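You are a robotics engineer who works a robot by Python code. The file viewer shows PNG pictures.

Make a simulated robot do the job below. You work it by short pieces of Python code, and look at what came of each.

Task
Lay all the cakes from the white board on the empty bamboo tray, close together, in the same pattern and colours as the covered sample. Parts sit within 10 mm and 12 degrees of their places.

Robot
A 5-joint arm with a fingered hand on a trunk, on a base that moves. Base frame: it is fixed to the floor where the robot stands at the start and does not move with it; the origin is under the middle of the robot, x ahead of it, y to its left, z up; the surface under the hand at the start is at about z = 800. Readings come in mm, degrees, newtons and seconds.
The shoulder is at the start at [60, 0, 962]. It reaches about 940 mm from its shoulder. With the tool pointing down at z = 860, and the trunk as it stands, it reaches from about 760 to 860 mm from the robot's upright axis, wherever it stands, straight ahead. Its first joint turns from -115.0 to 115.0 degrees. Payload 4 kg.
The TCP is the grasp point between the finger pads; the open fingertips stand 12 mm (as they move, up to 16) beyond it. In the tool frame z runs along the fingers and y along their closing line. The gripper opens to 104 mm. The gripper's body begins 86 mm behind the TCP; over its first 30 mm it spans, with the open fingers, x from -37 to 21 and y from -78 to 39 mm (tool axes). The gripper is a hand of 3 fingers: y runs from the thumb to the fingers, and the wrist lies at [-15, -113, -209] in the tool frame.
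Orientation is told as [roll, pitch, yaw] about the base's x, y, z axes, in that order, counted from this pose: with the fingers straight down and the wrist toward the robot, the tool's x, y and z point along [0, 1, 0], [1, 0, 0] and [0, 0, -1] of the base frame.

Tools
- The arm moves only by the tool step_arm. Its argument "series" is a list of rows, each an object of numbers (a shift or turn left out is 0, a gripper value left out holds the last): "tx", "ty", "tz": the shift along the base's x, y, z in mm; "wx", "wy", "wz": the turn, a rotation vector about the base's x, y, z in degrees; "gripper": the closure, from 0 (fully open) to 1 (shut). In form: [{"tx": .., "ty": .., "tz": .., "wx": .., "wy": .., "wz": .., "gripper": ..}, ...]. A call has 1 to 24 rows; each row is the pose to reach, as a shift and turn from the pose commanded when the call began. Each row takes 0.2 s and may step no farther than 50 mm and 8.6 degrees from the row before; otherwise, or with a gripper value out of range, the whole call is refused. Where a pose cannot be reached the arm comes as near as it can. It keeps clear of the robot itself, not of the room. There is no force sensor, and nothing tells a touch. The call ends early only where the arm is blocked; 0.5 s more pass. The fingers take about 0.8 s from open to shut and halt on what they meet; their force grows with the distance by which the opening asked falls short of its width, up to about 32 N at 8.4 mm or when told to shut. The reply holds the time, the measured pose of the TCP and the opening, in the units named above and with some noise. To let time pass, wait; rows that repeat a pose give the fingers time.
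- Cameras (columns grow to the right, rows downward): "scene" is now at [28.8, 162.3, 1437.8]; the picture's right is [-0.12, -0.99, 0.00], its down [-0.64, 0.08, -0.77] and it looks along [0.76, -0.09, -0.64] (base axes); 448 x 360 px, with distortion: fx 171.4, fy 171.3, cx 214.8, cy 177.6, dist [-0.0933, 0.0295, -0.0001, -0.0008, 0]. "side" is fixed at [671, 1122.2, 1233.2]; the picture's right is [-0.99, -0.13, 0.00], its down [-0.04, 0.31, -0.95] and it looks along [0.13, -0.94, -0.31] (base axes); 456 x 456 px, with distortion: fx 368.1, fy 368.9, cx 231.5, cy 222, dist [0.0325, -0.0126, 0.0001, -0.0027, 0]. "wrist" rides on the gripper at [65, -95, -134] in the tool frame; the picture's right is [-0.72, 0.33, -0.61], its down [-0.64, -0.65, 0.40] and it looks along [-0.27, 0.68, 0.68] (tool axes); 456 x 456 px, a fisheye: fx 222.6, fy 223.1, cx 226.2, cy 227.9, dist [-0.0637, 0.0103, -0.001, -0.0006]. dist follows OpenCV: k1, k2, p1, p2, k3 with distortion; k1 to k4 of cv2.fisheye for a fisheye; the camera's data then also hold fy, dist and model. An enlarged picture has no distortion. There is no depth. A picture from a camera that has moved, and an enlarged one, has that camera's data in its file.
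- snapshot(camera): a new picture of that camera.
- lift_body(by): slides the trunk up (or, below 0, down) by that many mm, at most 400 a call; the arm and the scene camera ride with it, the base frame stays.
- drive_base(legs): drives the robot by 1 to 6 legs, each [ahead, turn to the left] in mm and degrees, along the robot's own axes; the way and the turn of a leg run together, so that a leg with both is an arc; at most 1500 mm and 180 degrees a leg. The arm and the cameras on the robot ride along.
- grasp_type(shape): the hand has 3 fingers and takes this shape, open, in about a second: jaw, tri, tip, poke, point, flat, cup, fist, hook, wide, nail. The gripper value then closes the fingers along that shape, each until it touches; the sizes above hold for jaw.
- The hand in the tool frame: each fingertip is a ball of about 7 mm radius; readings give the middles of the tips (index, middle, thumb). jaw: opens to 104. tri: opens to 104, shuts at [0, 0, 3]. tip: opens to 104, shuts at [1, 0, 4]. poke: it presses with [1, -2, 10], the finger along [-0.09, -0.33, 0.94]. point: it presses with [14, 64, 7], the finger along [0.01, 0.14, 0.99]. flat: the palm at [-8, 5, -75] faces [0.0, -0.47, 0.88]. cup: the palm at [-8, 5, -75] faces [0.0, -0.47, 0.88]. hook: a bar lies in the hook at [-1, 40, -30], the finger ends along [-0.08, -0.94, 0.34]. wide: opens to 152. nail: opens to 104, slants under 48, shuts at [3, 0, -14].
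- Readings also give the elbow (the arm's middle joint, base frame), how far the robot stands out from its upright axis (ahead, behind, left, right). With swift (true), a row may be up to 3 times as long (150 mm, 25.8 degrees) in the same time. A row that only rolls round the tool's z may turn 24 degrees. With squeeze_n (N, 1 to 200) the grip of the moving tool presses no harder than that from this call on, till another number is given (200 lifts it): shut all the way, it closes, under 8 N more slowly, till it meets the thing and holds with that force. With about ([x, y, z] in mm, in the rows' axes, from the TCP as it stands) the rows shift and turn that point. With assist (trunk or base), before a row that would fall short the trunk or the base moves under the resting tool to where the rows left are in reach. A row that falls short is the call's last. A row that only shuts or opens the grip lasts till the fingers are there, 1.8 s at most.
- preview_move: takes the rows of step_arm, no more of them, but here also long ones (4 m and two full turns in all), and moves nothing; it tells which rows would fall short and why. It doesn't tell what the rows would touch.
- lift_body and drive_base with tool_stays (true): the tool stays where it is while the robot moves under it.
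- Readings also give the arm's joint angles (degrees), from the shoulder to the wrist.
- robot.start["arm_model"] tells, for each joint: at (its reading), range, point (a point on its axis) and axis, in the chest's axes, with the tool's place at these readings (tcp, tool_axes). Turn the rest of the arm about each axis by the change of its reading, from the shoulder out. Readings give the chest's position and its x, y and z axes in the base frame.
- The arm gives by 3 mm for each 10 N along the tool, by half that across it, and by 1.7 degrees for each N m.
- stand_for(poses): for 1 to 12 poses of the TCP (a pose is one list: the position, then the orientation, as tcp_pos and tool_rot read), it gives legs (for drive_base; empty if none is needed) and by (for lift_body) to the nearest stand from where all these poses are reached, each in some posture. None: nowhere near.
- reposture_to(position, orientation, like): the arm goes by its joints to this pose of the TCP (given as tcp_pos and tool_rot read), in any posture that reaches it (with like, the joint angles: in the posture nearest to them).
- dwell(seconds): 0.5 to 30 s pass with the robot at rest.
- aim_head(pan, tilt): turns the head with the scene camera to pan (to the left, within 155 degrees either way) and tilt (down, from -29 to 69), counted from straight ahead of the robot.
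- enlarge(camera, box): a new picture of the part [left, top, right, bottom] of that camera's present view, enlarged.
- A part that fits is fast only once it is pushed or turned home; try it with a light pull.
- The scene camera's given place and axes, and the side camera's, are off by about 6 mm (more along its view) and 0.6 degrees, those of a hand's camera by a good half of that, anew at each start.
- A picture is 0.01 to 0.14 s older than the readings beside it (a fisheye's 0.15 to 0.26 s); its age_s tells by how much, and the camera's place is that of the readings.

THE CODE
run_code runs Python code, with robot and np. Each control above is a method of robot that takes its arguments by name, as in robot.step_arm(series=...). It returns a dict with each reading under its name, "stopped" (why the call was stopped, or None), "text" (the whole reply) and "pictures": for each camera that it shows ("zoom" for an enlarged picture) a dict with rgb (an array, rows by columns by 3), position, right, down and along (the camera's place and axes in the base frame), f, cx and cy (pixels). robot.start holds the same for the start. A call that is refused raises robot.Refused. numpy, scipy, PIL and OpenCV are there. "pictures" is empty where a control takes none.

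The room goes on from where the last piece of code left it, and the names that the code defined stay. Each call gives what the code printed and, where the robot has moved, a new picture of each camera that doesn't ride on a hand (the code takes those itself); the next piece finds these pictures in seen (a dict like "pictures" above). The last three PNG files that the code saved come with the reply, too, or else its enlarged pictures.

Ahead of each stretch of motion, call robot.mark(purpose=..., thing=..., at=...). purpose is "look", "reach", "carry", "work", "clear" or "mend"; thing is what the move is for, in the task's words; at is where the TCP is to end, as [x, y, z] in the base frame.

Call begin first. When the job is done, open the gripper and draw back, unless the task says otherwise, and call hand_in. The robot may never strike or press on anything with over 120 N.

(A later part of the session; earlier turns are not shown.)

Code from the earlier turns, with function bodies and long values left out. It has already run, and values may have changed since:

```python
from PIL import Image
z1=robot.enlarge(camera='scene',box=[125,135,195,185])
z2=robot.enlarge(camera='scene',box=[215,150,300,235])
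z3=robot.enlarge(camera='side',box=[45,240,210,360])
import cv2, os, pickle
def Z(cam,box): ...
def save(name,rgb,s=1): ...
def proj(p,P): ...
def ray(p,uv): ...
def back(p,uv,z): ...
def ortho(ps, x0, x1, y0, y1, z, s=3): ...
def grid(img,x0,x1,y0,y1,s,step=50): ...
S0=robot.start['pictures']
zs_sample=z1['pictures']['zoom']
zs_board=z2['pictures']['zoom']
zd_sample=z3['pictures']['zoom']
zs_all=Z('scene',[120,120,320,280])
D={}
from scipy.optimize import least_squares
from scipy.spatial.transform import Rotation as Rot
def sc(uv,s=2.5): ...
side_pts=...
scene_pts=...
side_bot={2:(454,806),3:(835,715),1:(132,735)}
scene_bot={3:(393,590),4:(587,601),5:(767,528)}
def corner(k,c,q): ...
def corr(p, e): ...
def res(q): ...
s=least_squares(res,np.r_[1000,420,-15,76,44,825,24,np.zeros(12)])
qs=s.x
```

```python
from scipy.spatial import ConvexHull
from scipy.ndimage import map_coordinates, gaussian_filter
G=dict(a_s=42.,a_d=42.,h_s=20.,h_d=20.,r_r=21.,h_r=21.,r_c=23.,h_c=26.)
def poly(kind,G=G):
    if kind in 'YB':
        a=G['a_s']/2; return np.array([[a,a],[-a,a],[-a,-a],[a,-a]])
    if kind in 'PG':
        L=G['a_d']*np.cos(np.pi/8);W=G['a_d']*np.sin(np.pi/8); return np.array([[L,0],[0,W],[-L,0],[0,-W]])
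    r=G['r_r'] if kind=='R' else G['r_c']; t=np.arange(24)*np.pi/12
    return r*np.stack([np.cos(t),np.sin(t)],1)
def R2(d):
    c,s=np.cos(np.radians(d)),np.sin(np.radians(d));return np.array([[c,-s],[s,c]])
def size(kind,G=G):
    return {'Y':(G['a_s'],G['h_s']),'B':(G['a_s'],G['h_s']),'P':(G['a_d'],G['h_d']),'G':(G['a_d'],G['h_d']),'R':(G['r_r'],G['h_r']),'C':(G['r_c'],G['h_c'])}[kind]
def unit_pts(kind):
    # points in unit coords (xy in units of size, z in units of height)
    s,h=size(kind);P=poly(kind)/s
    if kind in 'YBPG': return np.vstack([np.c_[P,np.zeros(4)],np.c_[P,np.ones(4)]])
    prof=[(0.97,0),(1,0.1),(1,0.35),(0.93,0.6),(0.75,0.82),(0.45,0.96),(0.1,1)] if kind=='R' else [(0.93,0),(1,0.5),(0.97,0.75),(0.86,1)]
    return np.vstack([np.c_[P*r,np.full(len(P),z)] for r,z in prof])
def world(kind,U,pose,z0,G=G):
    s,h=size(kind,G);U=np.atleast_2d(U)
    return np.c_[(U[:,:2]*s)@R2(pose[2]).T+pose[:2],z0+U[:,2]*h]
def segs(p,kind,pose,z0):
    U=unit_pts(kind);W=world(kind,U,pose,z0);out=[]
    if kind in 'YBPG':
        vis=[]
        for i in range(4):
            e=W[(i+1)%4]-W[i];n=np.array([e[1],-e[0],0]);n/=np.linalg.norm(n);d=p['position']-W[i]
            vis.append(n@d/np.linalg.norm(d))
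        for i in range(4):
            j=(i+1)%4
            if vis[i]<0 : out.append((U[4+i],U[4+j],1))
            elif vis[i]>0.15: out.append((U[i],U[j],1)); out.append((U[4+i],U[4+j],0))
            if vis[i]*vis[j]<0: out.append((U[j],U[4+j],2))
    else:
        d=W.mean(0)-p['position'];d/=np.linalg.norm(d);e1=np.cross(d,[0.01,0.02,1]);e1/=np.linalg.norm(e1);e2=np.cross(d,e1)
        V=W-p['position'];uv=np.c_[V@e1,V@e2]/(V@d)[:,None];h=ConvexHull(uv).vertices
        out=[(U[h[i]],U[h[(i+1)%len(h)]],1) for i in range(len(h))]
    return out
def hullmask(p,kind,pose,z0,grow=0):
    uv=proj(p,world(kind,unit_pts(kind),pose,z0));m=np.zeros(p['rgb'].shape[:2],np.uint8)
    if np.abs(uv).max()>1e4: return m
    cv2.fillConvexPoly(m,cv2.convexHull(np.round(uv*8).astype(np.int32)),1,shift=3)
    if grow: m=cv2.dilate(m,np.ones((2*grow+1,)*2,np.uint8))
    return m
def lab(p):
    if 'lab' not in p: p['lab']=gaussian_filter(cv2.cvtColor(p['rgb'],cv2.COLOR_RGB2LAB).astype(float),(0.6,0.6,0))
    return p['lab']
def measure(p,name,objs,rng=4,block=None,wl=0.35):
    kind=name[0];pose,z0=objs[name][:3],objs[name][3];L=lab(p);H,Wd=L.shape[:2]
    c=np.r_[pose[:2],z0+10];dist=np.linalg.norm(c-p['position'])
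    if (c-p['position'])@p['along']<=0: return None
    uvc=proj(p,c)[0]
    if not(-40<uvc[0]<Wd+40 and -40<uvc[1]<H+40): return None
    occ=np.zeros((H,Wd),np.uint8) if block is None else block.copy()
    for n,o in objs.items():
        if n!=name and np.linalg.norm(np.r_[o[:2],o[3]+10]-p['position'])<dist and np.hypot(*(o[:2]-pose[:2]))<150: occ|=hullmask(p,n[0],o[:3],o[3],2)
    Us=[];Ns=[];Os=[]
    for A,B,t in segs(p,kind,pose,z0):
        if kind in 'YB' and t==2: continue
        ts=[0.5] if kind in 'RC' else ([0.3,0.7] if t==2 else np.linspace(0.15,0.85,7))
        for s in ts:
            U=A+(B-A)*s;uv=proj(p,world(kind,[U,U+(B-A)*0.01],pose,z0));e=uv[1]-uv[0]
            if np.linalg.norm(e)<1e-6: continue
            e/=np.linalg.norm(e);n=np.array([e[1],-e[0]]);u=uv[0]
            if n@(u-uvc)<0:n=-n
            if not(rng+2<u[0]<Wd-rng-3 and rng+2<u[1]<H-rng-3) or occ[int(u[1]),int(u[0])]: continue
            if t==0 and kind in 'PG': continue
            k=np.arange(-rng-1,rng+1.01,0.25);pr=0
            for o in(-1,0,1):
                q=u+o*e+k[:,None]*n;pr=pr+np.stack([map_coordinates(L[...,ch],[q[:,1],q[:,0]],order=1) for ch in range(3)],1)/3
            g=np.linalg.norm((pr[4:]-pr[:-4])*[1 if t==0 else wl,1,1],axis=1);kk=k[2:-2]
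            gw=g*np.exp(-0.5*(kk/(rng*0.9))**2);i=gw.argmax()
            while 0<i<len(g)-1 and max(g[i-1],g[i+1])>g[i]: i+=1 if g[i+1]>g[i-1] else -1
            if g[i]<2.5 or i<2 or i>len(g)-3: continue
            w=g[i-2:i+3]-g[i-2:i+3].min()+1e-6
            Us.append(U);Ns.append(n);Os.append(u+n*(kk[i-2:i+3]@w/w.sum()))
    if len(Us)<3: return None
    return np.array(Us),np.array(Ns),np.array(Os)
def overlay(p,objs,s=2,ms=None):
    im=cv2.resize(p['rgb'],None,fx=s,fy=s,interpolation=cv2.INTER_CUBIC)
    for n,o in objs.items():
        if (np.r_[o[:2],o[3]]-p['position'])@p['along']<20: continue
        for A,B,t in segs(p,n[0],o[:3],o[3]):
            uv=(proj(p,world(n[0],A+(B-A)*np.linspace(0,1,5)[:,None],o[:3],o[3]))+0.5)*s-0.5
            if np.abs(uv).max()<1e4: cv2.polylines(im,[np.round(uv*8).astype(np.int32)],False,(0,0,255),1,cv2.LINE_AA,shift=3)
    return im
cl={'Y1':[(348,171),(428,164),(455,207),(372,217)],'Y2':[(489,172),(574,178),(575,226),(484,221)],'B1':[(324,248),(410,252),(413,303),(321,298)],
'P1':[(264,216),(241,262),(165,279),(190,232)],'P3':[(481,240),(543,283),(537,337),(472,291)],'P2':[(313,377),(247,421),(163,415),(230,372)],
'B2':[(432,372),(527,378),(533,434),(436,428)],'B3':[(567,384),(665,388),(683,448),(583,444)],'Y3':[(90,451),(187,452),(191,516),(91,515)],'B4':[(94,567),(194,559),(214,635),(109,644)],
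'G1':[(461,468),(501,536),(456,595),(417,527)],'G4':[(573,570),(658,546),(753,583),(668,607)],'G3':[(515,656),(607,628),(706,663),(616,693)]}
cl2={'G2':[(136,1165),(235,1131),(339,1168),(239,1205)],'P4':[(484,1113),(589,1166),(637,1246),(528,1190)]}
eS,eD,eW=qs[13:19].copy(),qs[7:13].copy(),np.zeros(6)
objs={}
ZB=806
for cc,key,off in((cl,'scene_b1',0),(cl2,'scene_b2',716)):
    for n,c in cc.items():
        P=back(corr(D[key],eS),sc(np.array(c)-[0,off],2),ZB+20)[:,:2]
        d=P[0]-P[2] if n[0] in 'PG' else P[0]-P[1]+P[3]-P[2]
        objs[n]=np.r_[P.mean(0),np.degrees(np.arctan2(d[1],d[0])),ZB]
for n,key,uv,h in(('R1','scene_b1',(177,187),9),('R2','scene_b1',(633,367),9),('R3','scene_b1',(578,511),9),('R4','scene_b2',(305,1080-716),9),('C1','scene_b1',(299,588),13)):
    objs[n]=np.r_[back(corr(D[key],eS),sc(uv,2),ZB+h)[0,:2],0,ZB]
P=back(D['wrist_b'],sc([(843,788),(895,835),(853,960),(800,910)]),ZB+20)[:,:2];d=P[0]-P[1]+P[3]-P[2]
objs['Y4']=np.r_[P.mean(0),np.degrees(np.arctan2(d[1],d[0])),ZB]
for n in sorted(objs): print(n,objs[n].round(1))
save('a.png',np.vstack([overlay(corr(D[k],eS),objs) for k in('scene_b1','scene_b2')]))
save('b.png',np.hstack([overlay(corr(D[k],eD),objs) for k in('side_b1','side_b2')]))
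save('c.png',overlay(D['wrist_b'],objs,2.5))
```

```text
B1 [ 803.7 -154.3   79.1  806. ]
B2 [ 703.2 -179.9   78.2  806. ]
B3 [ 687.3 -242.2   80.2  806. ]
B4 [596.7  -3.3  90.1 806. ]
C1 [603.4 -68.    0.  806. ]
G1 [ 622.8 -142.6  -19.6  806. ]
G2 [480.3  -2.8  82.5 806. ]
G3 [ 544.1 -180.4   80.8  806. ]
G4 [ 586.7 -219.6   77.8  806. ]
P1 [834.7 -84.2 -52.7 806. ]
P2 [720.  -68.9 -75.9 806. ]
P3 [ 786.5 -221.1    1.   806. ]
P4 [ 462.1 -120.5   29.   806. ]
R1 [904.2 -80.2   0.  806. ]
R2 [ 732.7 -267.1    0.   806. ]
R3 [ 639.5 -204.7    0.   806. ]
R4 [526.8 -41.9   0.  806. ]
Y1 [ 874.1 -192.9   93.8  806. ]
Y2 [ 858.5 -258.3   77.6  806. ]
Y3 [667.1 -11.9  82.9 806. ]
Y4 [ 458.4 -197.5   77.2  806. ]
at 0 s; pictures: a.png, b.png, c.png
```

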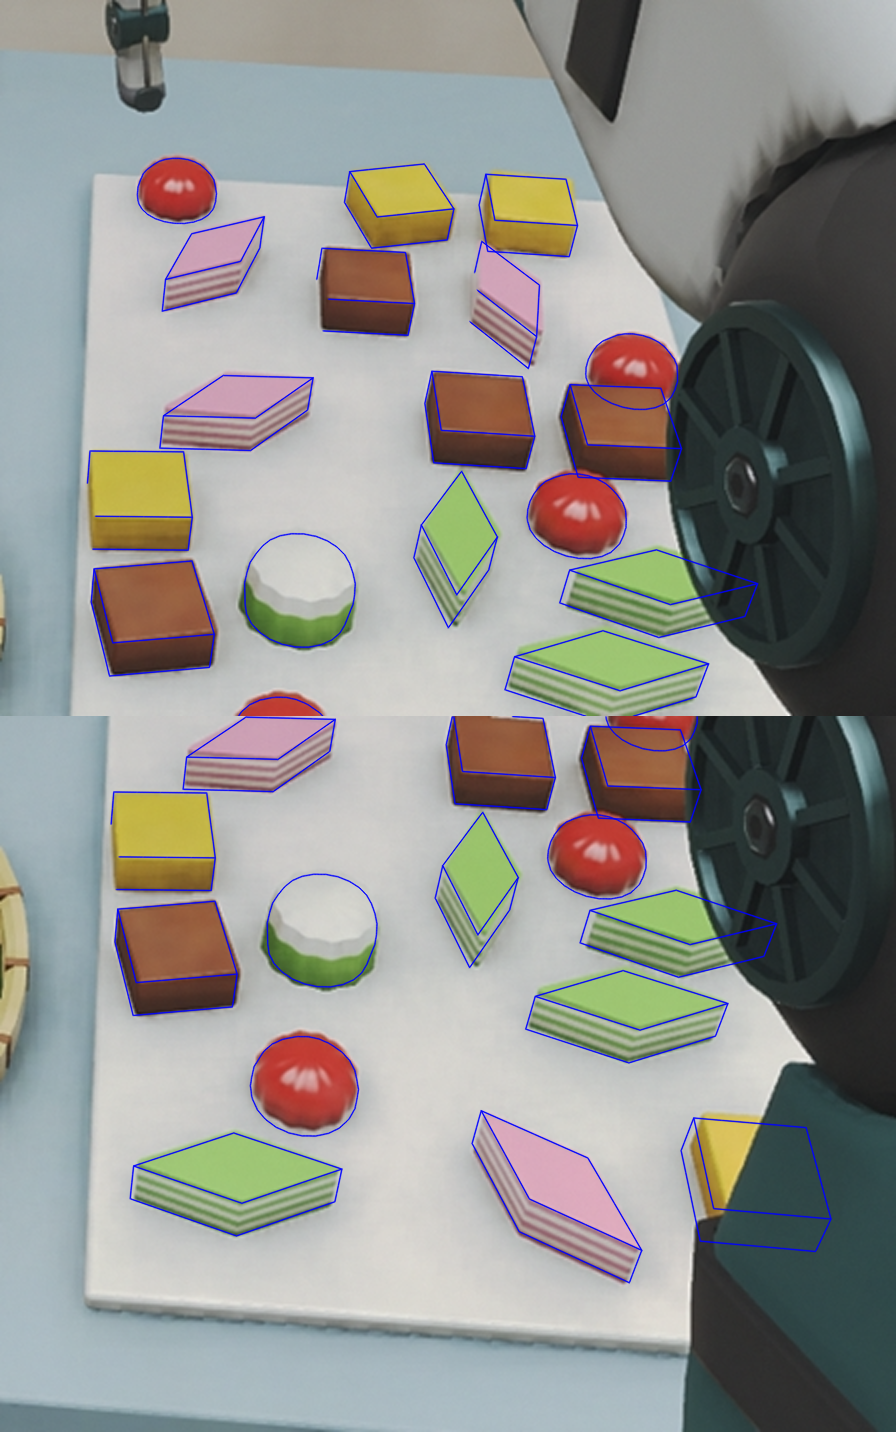

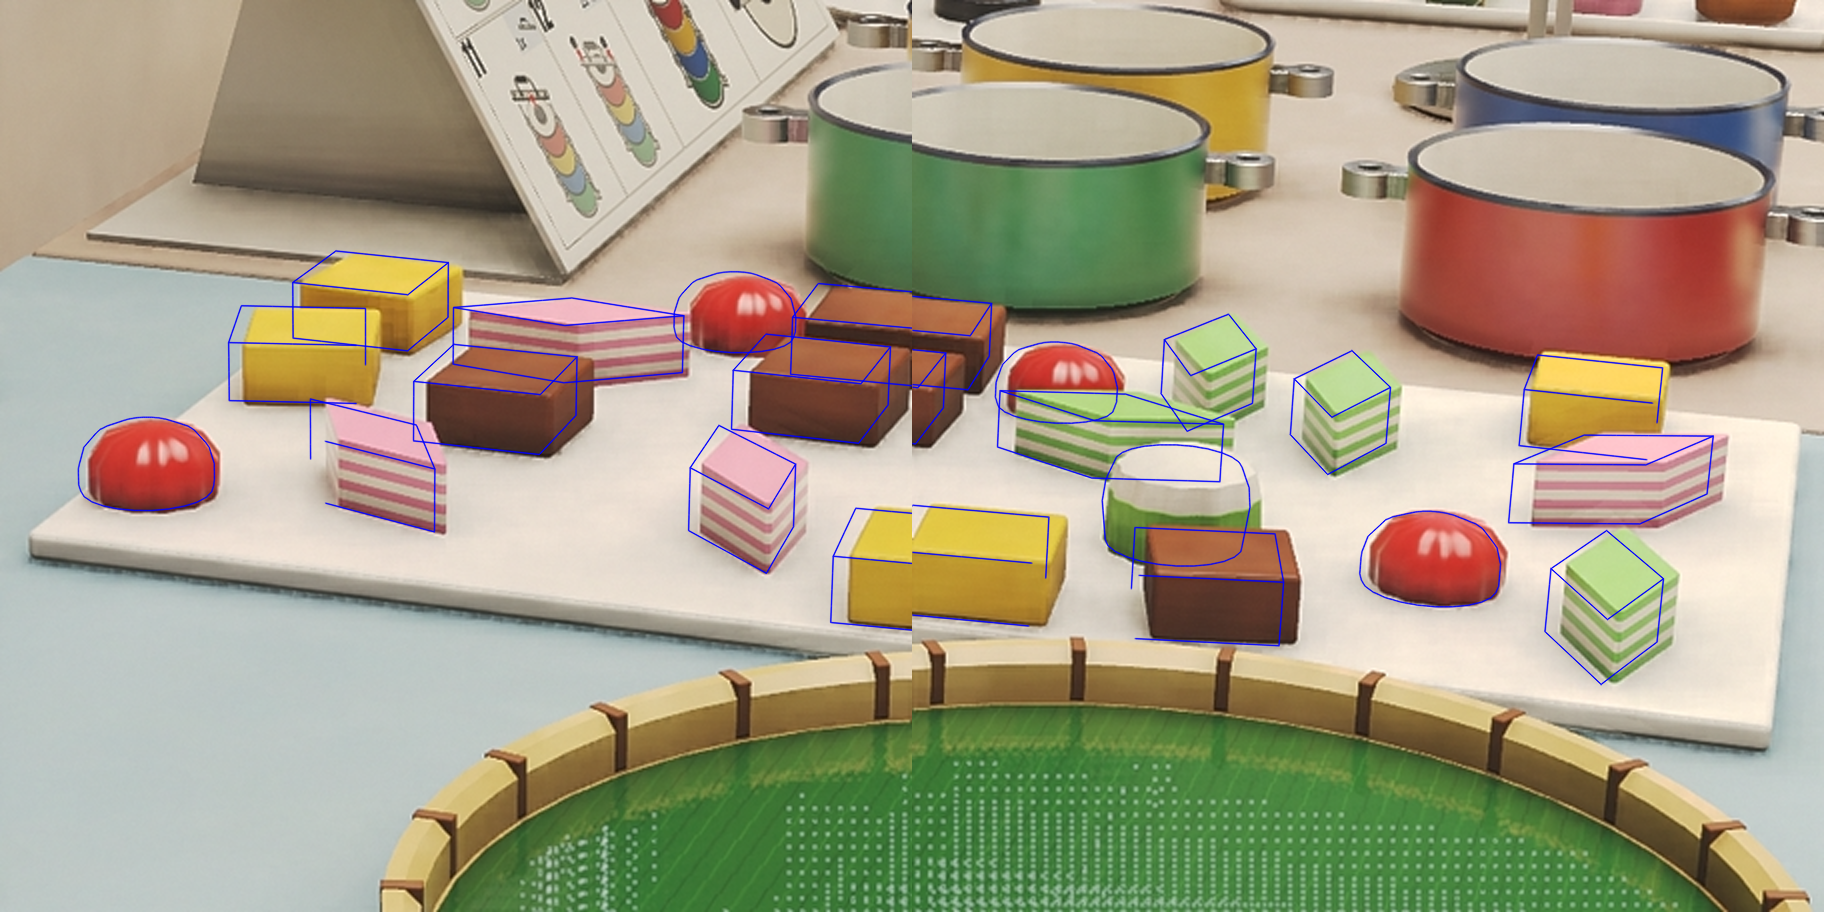

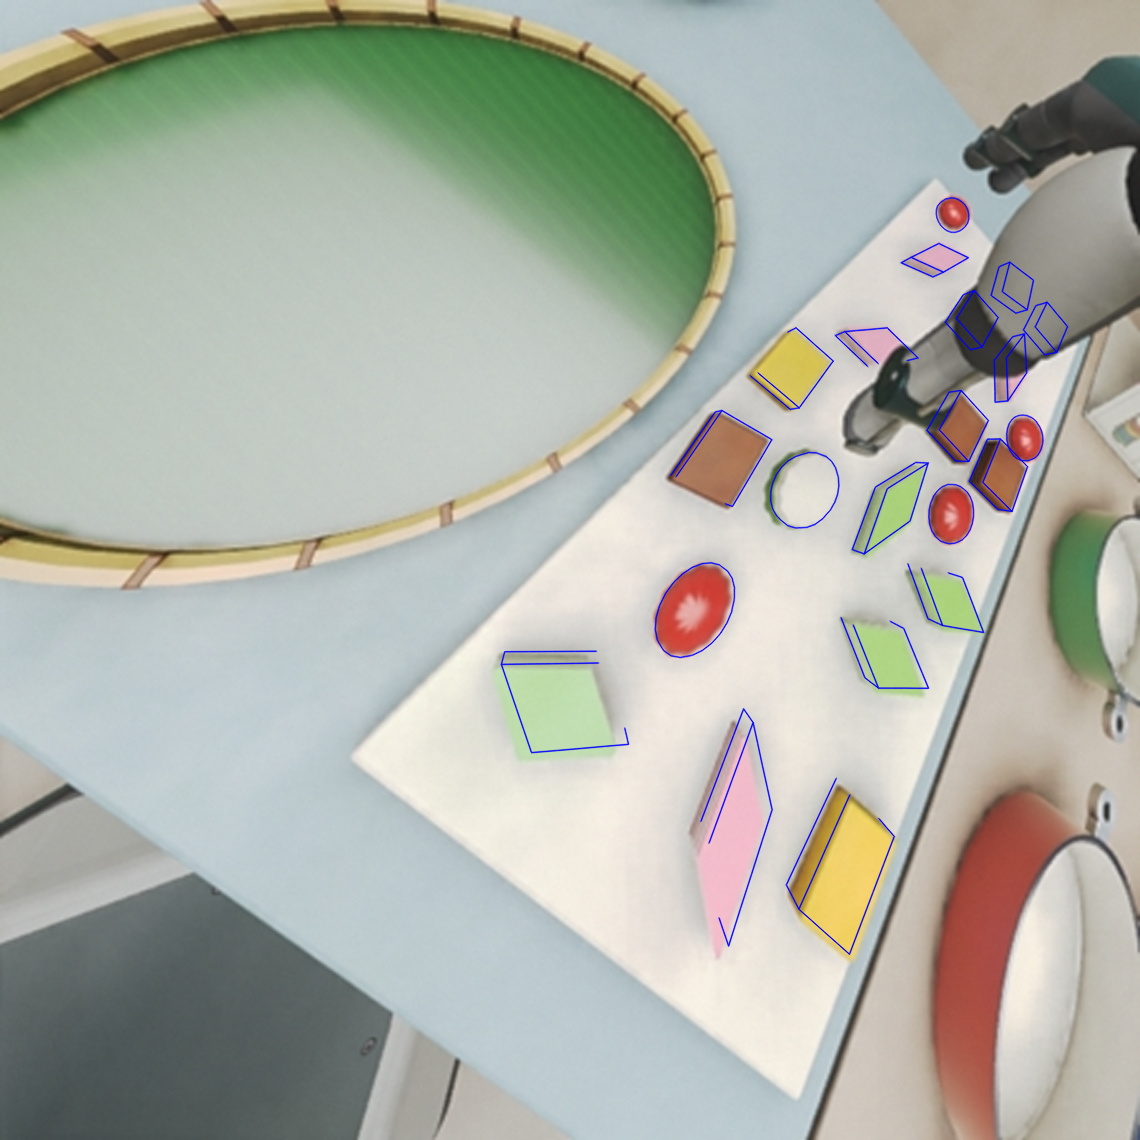

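```python
G.update(L_d=37.8,W_d=17.)
def size(kind,G=G):
    if kind in 'PG': return np.array([G['L_d'],G['W_d']]),G['h_d']
    return {'Y':(G['a_s'],G['h_s']),'B':(G['a_s'],G['h_s']),'R':(G['r_r'],G['h_r']),'C':(G['r_c'],G['h_c'])}[kind]
def poly(kind,G=G):
    if kind in 'YB':
        a=G['a_s']/2; return np.array([[a,a],[-a,a],[-a,-a],[a,-a]])
    if kind in 'PG':
        L=G['L_d'];W=G['W_d']; return np.array([[L,0],[0,W],[-L,0],[0,-W]])
    r=G['r_r'] if kind=='R' else G['r_c']; t=np.arange(24)*np.pi/12
    return r*np.stack([np.cos(t),np.sin(t)],1)
def unit_pts(kind):
    s,h=size(kind);P=poly(kind)/s
    if kind in 'YBPG': return np.vstack([np.c_[P,np.zeros(4)],np.c_[P,np.ones(4)]])
    prof=[(0.9,0),(1,0.25),(0.99,0.45),(0.9,0.65),(0.7,0.84),(0.42,0.96),(0.1,1)] if kind=='R' else [(0.97,0),(1,0.3),(0.98,0.55),(0.93,0.8),(0.83,1)]
    return np.vstack([np.c_[P*r,np.full(len(P),z)] for r,z in prof])
def polymask(p,polys,s):
    m=np.zeros(p['rgb'].shape[:2],np.uint8)
    for q in polys: cv2.fillPoly(m,[np.round(sc(q,s)).astype(np.int32)],1)
    return m
blk={'scene_b1':polymask(D['scene_b1'],[[(500,0),(720,310),(660,380),(655,520),(700,640),(760,716),(896,716),(896,0)]],2),
'scene_b2':polymask(D['scene_b2'],[[(675,0),(675,160),(720,260),(790,320),(750,400),(690,500),(680,716),(896,716),(896,0)]],2),
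'wrist_b':polymask(D['wrist_b'],[[(830,420),(870,345),(950,300),(960,130),(1140,30),(1140,330),(1020,385),(960,420),(865,465)]],2.5)}
views=[('scene_b1',0),('scene_b2',0),('side_b1',1),('side_b2',1),('wrist_b',2)]
E=np.array([eS,eD,eW]);SIG=np.array([[3,3,5,.35,.35,.35]]*2+[[1.8,1.8,3,.2,.2,.2]])
gk=['a_s','h_s','L_d','W_d','h_d','r_r','h_r','r_c','h_c']
names=sorted(objs)
for it,rng in enumerate([9,6,4,3,2.5]):
    M=[]
    for k,c in views:
        lab(D[k]);pc=corr(D[k],E[c])
        for n in names:
            m=measure(pc,n,objs,rng if c==1 else min(rng,4),blk.get(k))
            if m: M.append((k,c,n,m))
    def unp(x):
        return x[:18].reshape(3,6),dict(zip(gk,x[18:27])),x[27],x[28:28+63].reshape(-1,3),x[91:]
    def rs(x):
        e,g,zb,ps,q=unp(x);r=[(e/SIG).ravel(),ps[[n[0] in 'RC' for n in names],2]]
        pcs={k:corr(D[k],e[c]) for k,c in views}
        for k,c,n,(U,N,O) in M:
            d=((proj(pcs[k],world(n[0],U,ps[names.index(n)],zb,g))-O)*N).sum(1)/(1.0 if n[0] in 'YBPG' else 2.5)
            r.append(np.sign(d)*np.sqrt(np.log1p(d*d)))
        rr=res(np.r_[q,e[1],e[0]]); r.append(rr*0.5)
        return np.concatenate(r)
    x0=np.r_[E.ravel(),[G[k] for k in gk],ZB,np.array([objs[n][:3] for n in names]).ravel(),qs[:7]]
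    s=least_squares(rs,x0,max_nfev=15)
    E,g,ZB,ps,q=unp(s.x);G.update(g);qs[:7]=q
    for n,p_ in zip(names,ps): objs[n]=np.r_[p_,ZB]
    print(it,s.cost.round(1),len(s.fun),ZB.round(2))
print(E.round(2),{k:round(v,1) for k,v in G.items()},qs[:7].round(2))
for n in names: print(n,objs[n].round(1))
save('a.png',np.vstack([overlay(corr(D[k],E[0]),objs) for k in('scene_b1','scene_b2')]))
save('b.png',np.hstack([overlay(corr(D[k],E[1]),objs) for k in('side_b1','side_b2')]))
save('c.png',overlay(corr(D['wrist_b'],E[2]),objs,2.5))
```

```text
0 275.1 2038 811.92
1 207.8 2081 811.51
2 184.5 2092 811.53
3 148.5 2102 811.67
4 140.7 2110 811.64
[[-0.3  -0.16  3.15  0.03  0.32 -0.26]
 [ 0.54  0.62 -1.71  0.02  0.43 -0.04]
 [ 0.51  0.18 -0.88  0.09 -0.14 -0.04]] {'a_s': np.float64(42.1), 'a_d': 42.0, 'h_s': np.float64(20.7), 'h_d': np.float64(22.0), 'r_r': np.float64(20.5), 'h_r': np.float64(22.0), 'r_c': np.float64(24.4), 'h_c': np.float64(27.5), 'L_d': np.float64(37.5), 'W_d': np.float64(16.3)} [986.31 419.49 -11.92  76.47  41.76 831.75  19.51]
B1 [ 799.5 -149.9   76.1  811.6]
B2 [ 698.4 -173.8   76.6  811.6]
B3 [ 683.6 -234.7   80.1  811.6]
B4 [5.941e+02 1.000e-01 9.160e+01 8.116e+02]
C1 [602.3 -63.8  -0.  811.6]
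G1 [ 618.9 -138.1  -16.9  811.6]
G2 [478.2   1.8  81.  811.6]
G3 [ 542.  -174.3   77.8  811.6]
G4 [ 584.  -214.2   81.2  811.6]
P1 [830.3 -80.  -53.6 811.6]
P2 [717.  -64.7 -80.6 811.6]
P3 [ 782.8 -215.8    4.3  811.6]
P4 [ 458.8 -114.2   29.   811.6]
R1 [901.4 -75.8   0.  811.6]
R2 [ 728.9 -260.8    0.   811.6]
R3 [ 637.4 -199.     0.   811.6]
R4 [526.5 -37.7   0.  811.6]
Y1 [ 869.2 -188.1   94.3  811.6]
Y2 [ 854.7 -253.2   72.   811.6]
Y3 [663.1  -7.8  82.  811.6]
Y4 [ 457.9 -196.1   78.8  811.6]
at 0 s; pictures: a.png, b.png, c.png
```

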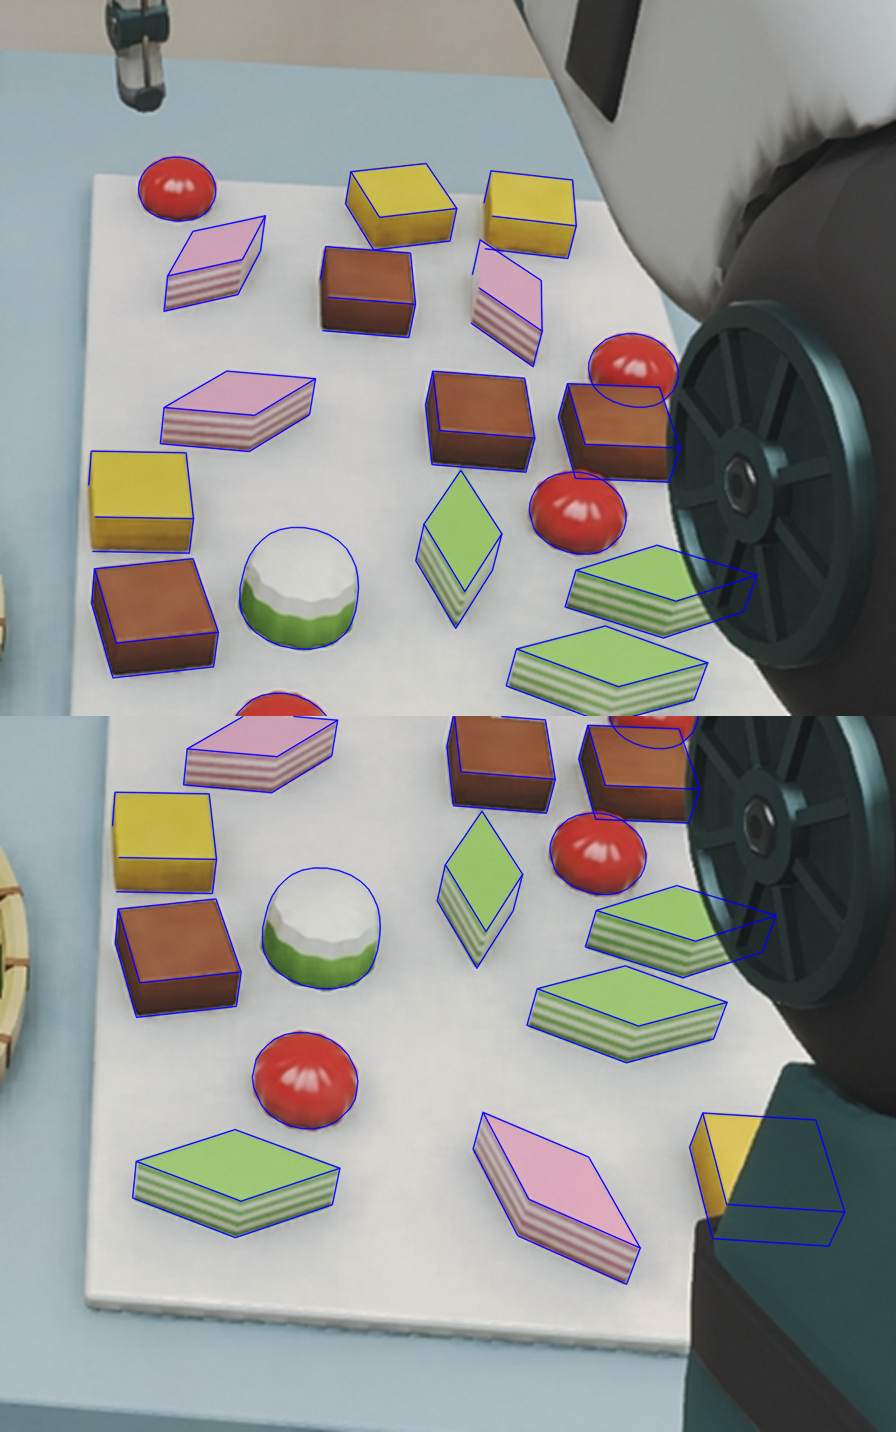

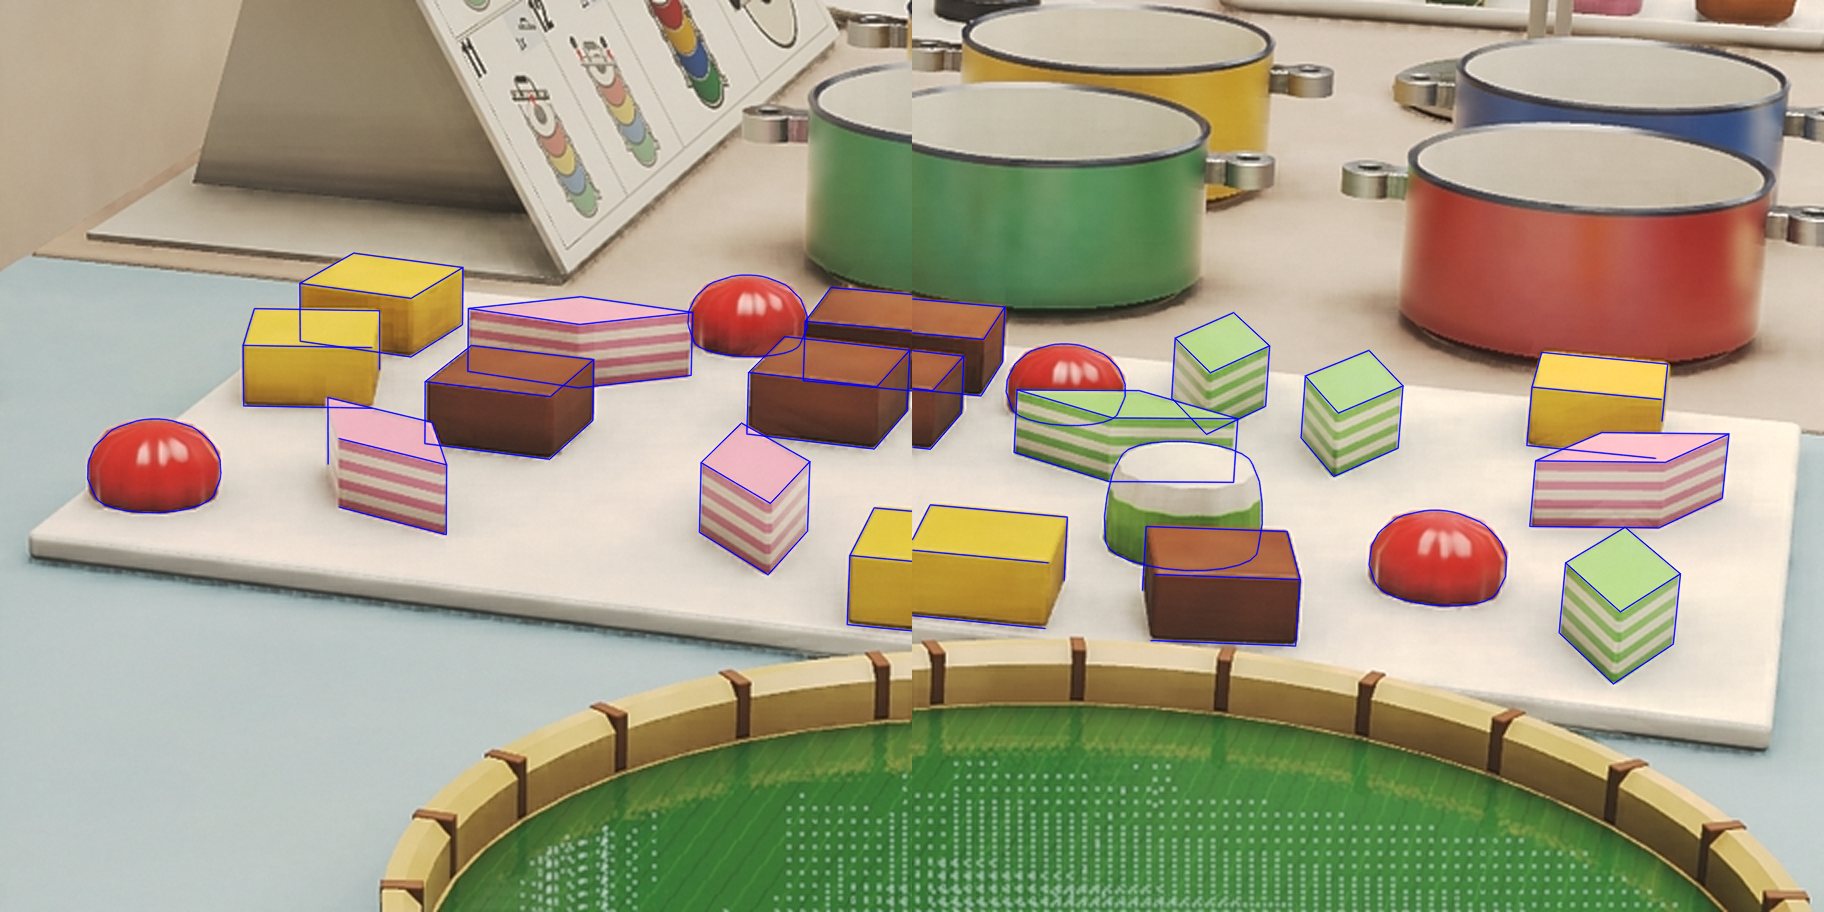

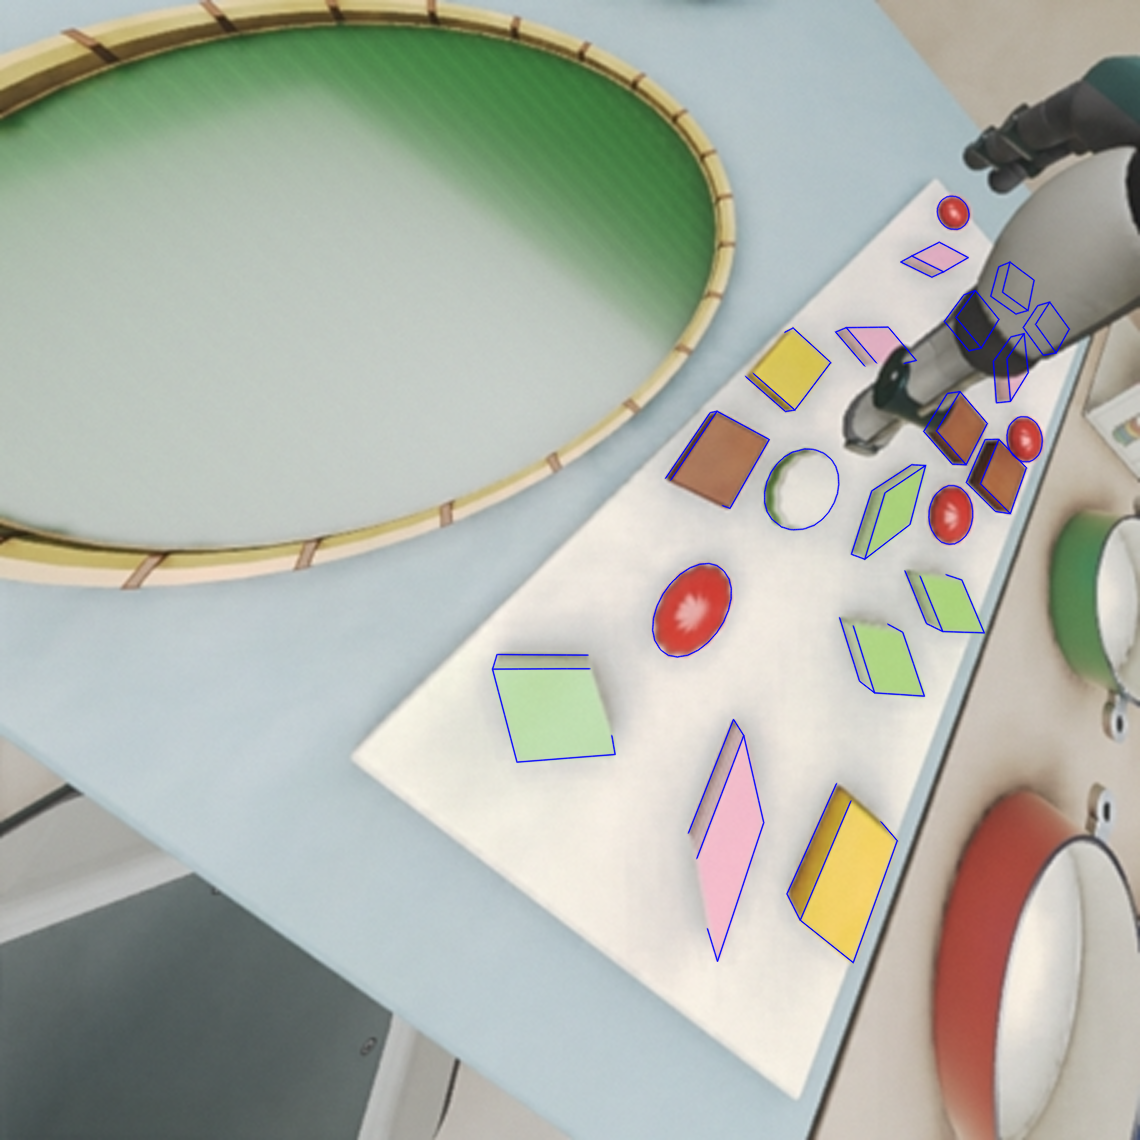

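```python
def pattern(cx,cy,th,Rd,Rs,Rr,z0):
    o={}
    for k in range(8):
        a=th+45*k; o[('G' if k%2==0 else 'P')+'d%d'%k]=np.r_[np.array([cx,cy])+R2(a)@[Rd,0],a,z0]
        a=th+22.5+45*k; o[('B' if k%2==0 else 'Y')+'s%d'%k]=np.r_[np.array([cx,cy])+R2(a)@[Rs,0],a+45,z0]
        if k%2==0: a=th+45*k; o['Rr%d'%k]=np.r_[np.array([cx,cy])+R2(a)@[Rr,0],0,z0]
    o['Cc']=np.r_[cx,cy,0,z0+G['h_d']]
    return o
sv=[('side_s',1),('side_s1',1),('side_s2',1),('scene_s',0)]
x=np.array([986.3,419.5,-11.9,41.5,76.5,122,810.5])
# ortho first
o1=ortho([corr(D[k],E[1]) for k in('side_s','side_s1','side_s2')],830,1140,265,575,832,3)
o2=ortho([corr(D['scene_s'],E[0])],830,1140,265,575,832,3)
pt=pattern(*x)
def drawtop(im,objs,x1,y1,s):
    for n,o in objs.items():
        P=poly(n[0])@R2(o[2]).T+o[:2]; uv=np.c_[(y1-P[:,1])*s,(x1-P[:,0])*s]
        cv2.polylines(im,[np.round(uv*8).astype(np.int32)],True,(0,0,255),1,cv2.LINE_AA,shift=3)
    return im
save('a.png',np.hstack([drawtop(o1,pt,1140,575,3),drawtop(o2,pt,1140,575,3)]))
save('b.png',np.hstack([overlay(corr(D['side_s'],E[1]),pt),np.pad(overlay(corr(D['scene_s'],E[0]),pt),((0,912-716),(0,0),(0,0)))]))
D['scene_t']=Z('scene',[148,165,228,232]);D['side_t']=Z('side',[222,215,362,325])
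save('c.png',np.hstack([cv2.resize(D['side_t']['rgb'],None,fx=2,fy=2,interpolation=cv2.INTER_CUBIC),np.pad(cv2.resize(D['scene_t']['rgb'],None,fx=2,fy=2,interpolation=cv2.INTER_CUBIC),((0,912-716),(0,0),(0,0)))]))
```

```text
at 0 s; pictures: a.png, b.png, c.png
```

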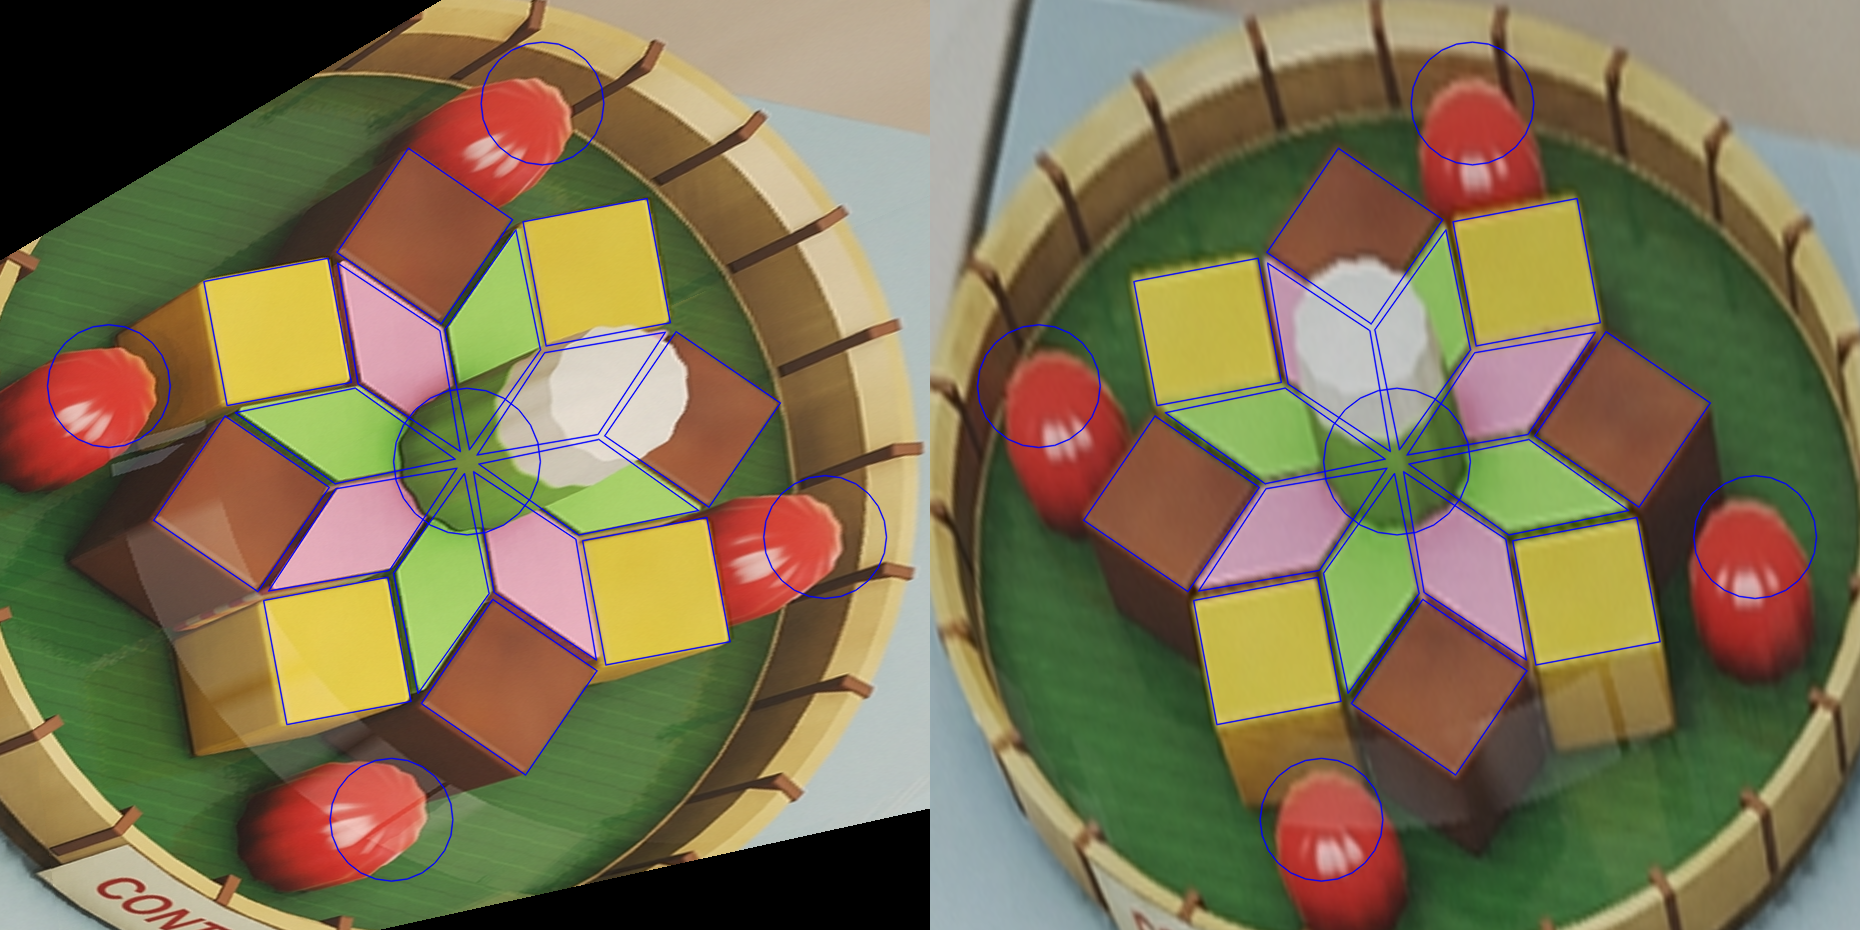

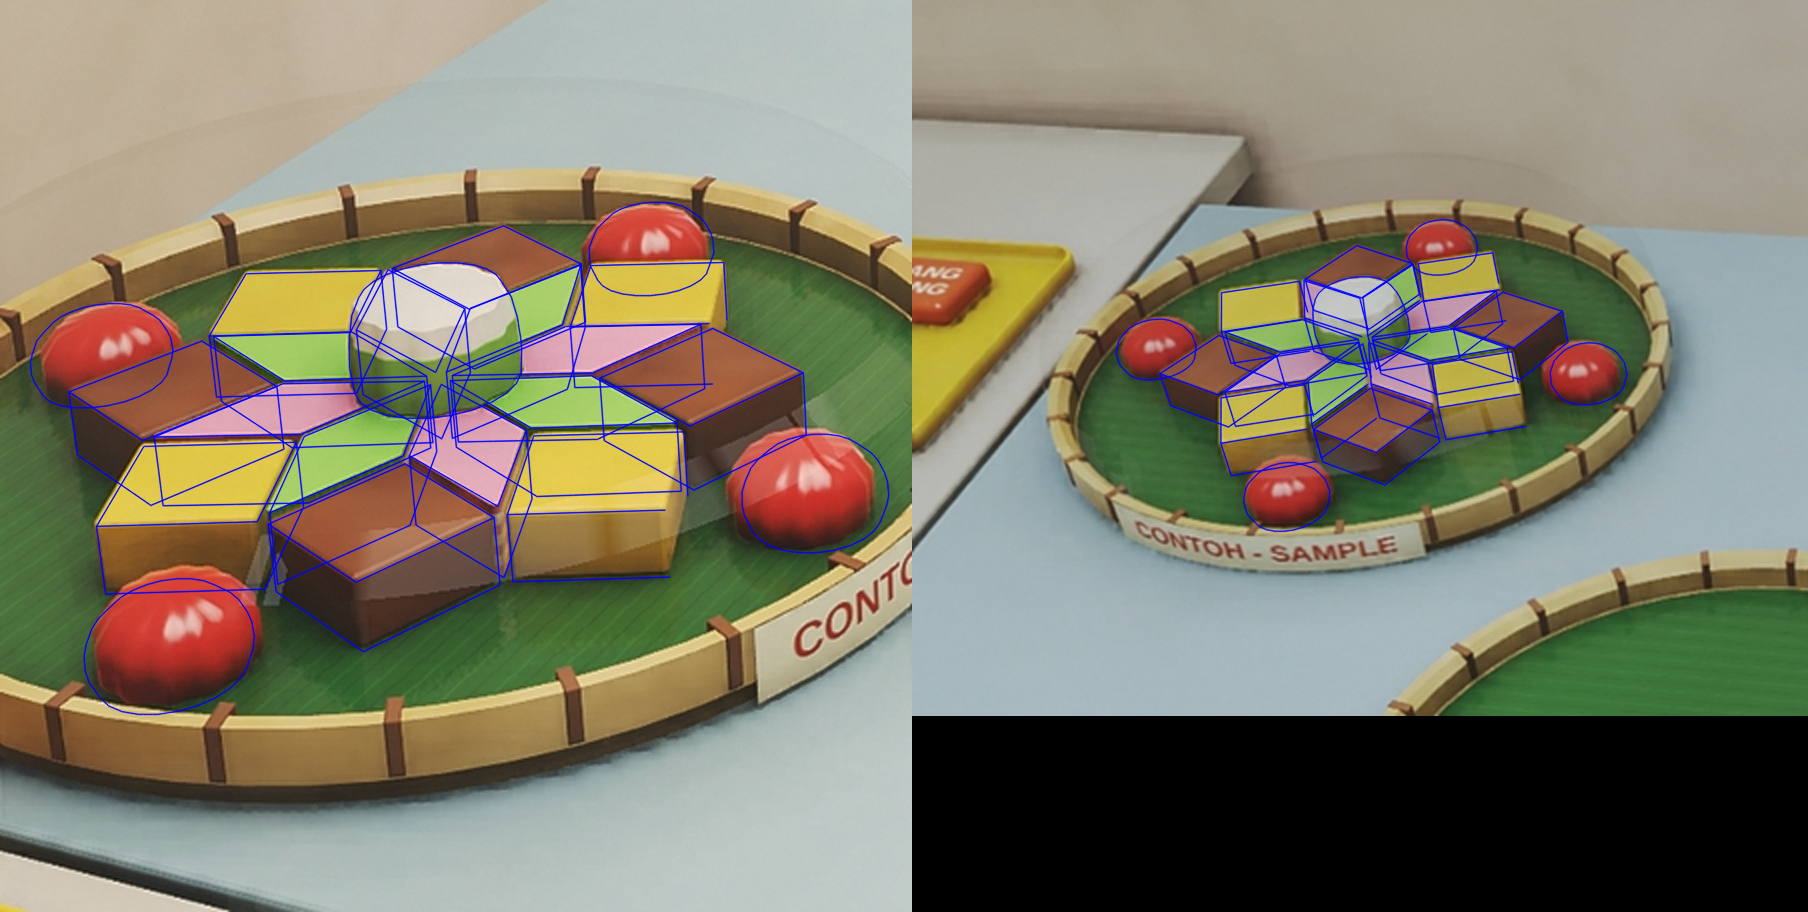

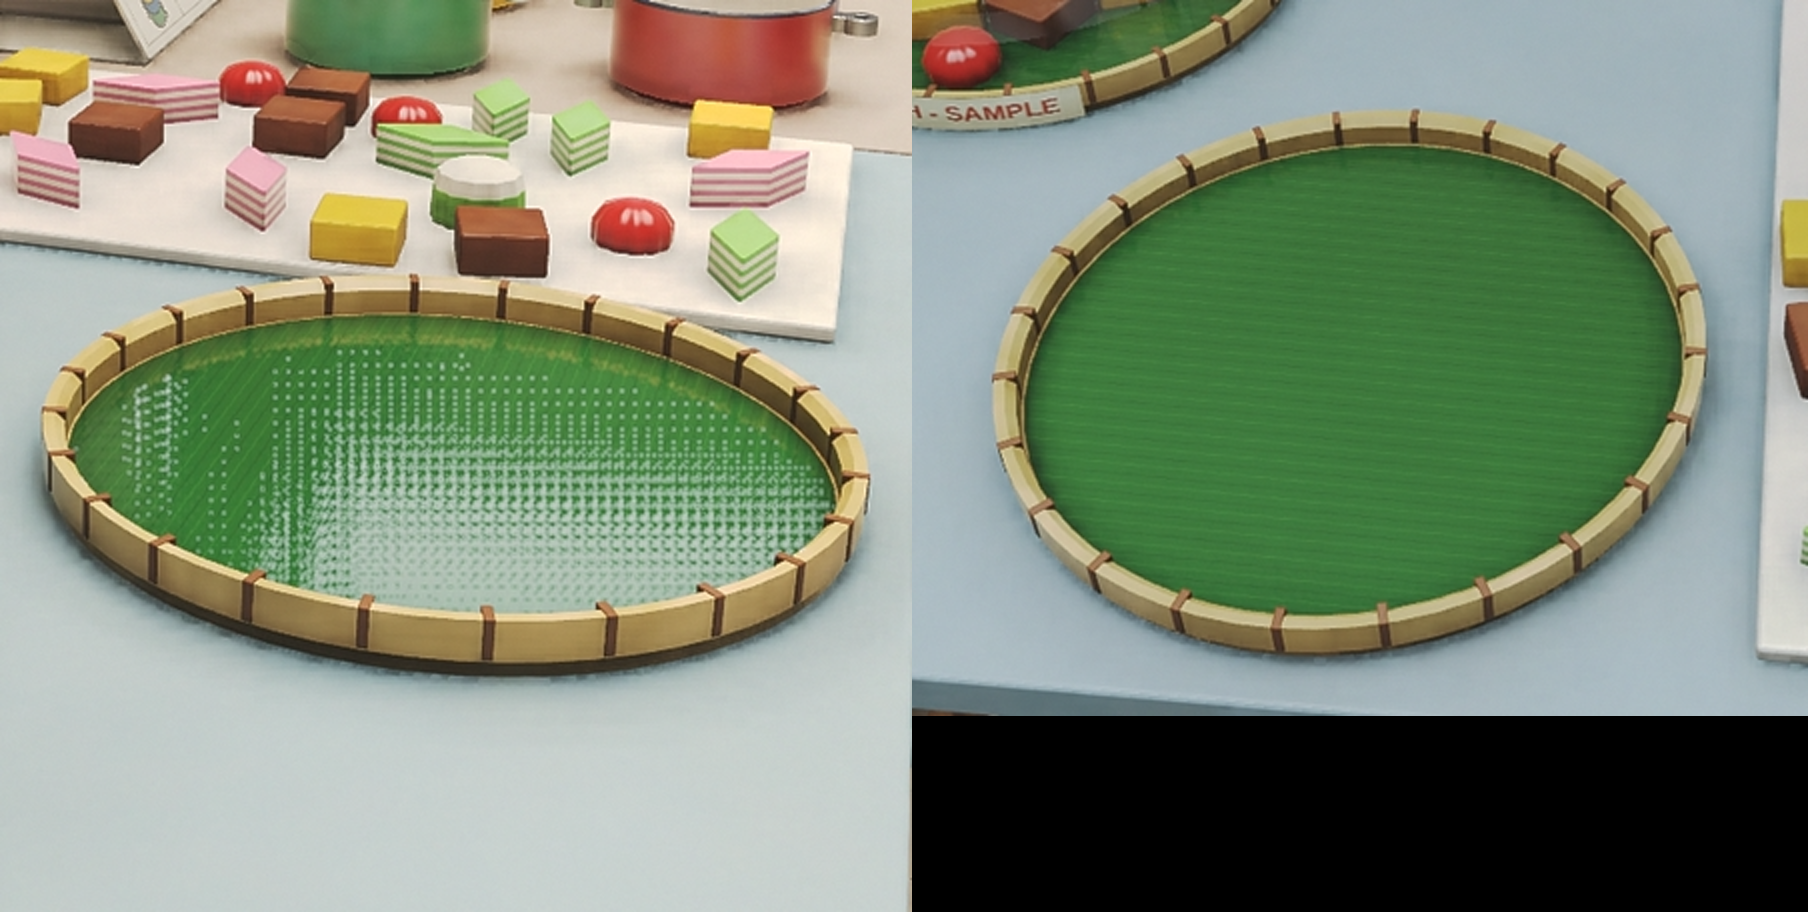

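```python
# red radius
for it in range(4):
    pt=pattern(*x);M=[]
    for k,c in sv:
        lab(D[k]);pc=corr(D[k],E[c])
        for n in pt:
            if n[0]=='R':
                m=measure(pc,n,pt,[8,5,3,3][it])
                if m:M.append((pc,n,m))
    def rs(v):
        pt=pattern(*x[:5],v[0],v[1]);return np.concatenate([((proj(pc,world(n[0],U,pt[n][:3],pt[n][3]))-O)*N).sum(1) for pc,n,(U,N,O) in M])
    s=least_squares(rs,x[5:7],loss='cauchy');x[5:7]=s.x
print('sample',x.round(2))
# tray leaf edge: far side only
def circ_meas(p,c,r,z,rng,far=True):
    L=lab(p);t=np.radians(np.arange(0,360,4));P=np.c_[c[0]+r*np.cos(t),c[1]+r*np.sin(t),np.full(len(t),z)]
    d=p['position'][:2]-c;d/=np.linalg.norm(d);out=[]
    for ti,Pi in zip(t,P):
        if np.cos(ti)*d[0]+np.sin(ti)*d[1]>0.1: continue
        if (Pi-p['position'])@p['along']<30: continue
        u=proj(p,[Pi,Pi+[-np.sin(ti),np.cos(ti),0],Pi+[np.cos(ti),np.sin(ti),0]]);e=u[1]-u[0];e/=np.linalg.norm(e);n=np.array([e[1],-e[0]]);n*=np.sign(n@(u[2]-u[0]))
        if not(rng+2<u[0,0]<L.shape[1]-rng-2 and rng+2<u[0,1]<L.shape[0]-rng-2): continue
        k=np.arange(-rng,rng,0.25);q=u[0]+k[:,None]*n;a=map_coordinates(L[...,1],[q[:,1],q[:,0]],order=1);g=a[4:]-a[:-4];i=g.argmax()
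        if g[i]>3: out.append((ti,n,u[0]+n*k[i+2]))
    return out
def fit_tray(vs,v):
    for rng in(12,6,3):
        M=[(pc,circ_meas(pc,v[:2],v[2],v[3],rng)) for pc in vs]
        def rs(v): return np.array([(proj(pc,[v[0]+v[2]*np.cos(t),v[1]+v[2]*np.sin(t),v[3]])[0]-o)@n for pc,m in M for t,n,o in m])
        s=least_squares(rs,v,loss='cauchy');v=s.x
    print(v.round(2),np.median(abs(s.fun)),[len(m) for _,m in M]);return v
tray=fit_tray([corr(D['scene_t'],E[0]),corr(D['side_t'],E[1]),corr(D['wrist_b'],E[2])],np.array([622,229,152,809.]))
_=fit_tray([corr(D['scene_s'],E[0]),corr(D['side_s'],E[1]),corr(zd_sample,E[1]),corr(D['wrist_s'],E[2])],np.array([986,419,152,809.]))
D['scene_l']=Z('scene',[60,200,200,320]);D['scene_r']=Z('scene',[200,210,448,360]);D['side_r']=Z('side',[330,150,456,456])
save('a.png',D['scene_l']['rgb'],2);save('b.png',D['scene_r']['rgb'],2);save('c.png',D['side_r']['rgb'],2)
```

```text
sample [986.3  419.5  -11.9   41.5   76.5  117.87 811.61]
[626.4  223.1  151.97 810.34] 0.2489393848256932 [48, 48, 34]
[987.04 419.43 151.91 810.73] 0.2778046911753155 [41, 24, 39, 40]
at 0 s; pictures: a.png, b.png, c.png
```

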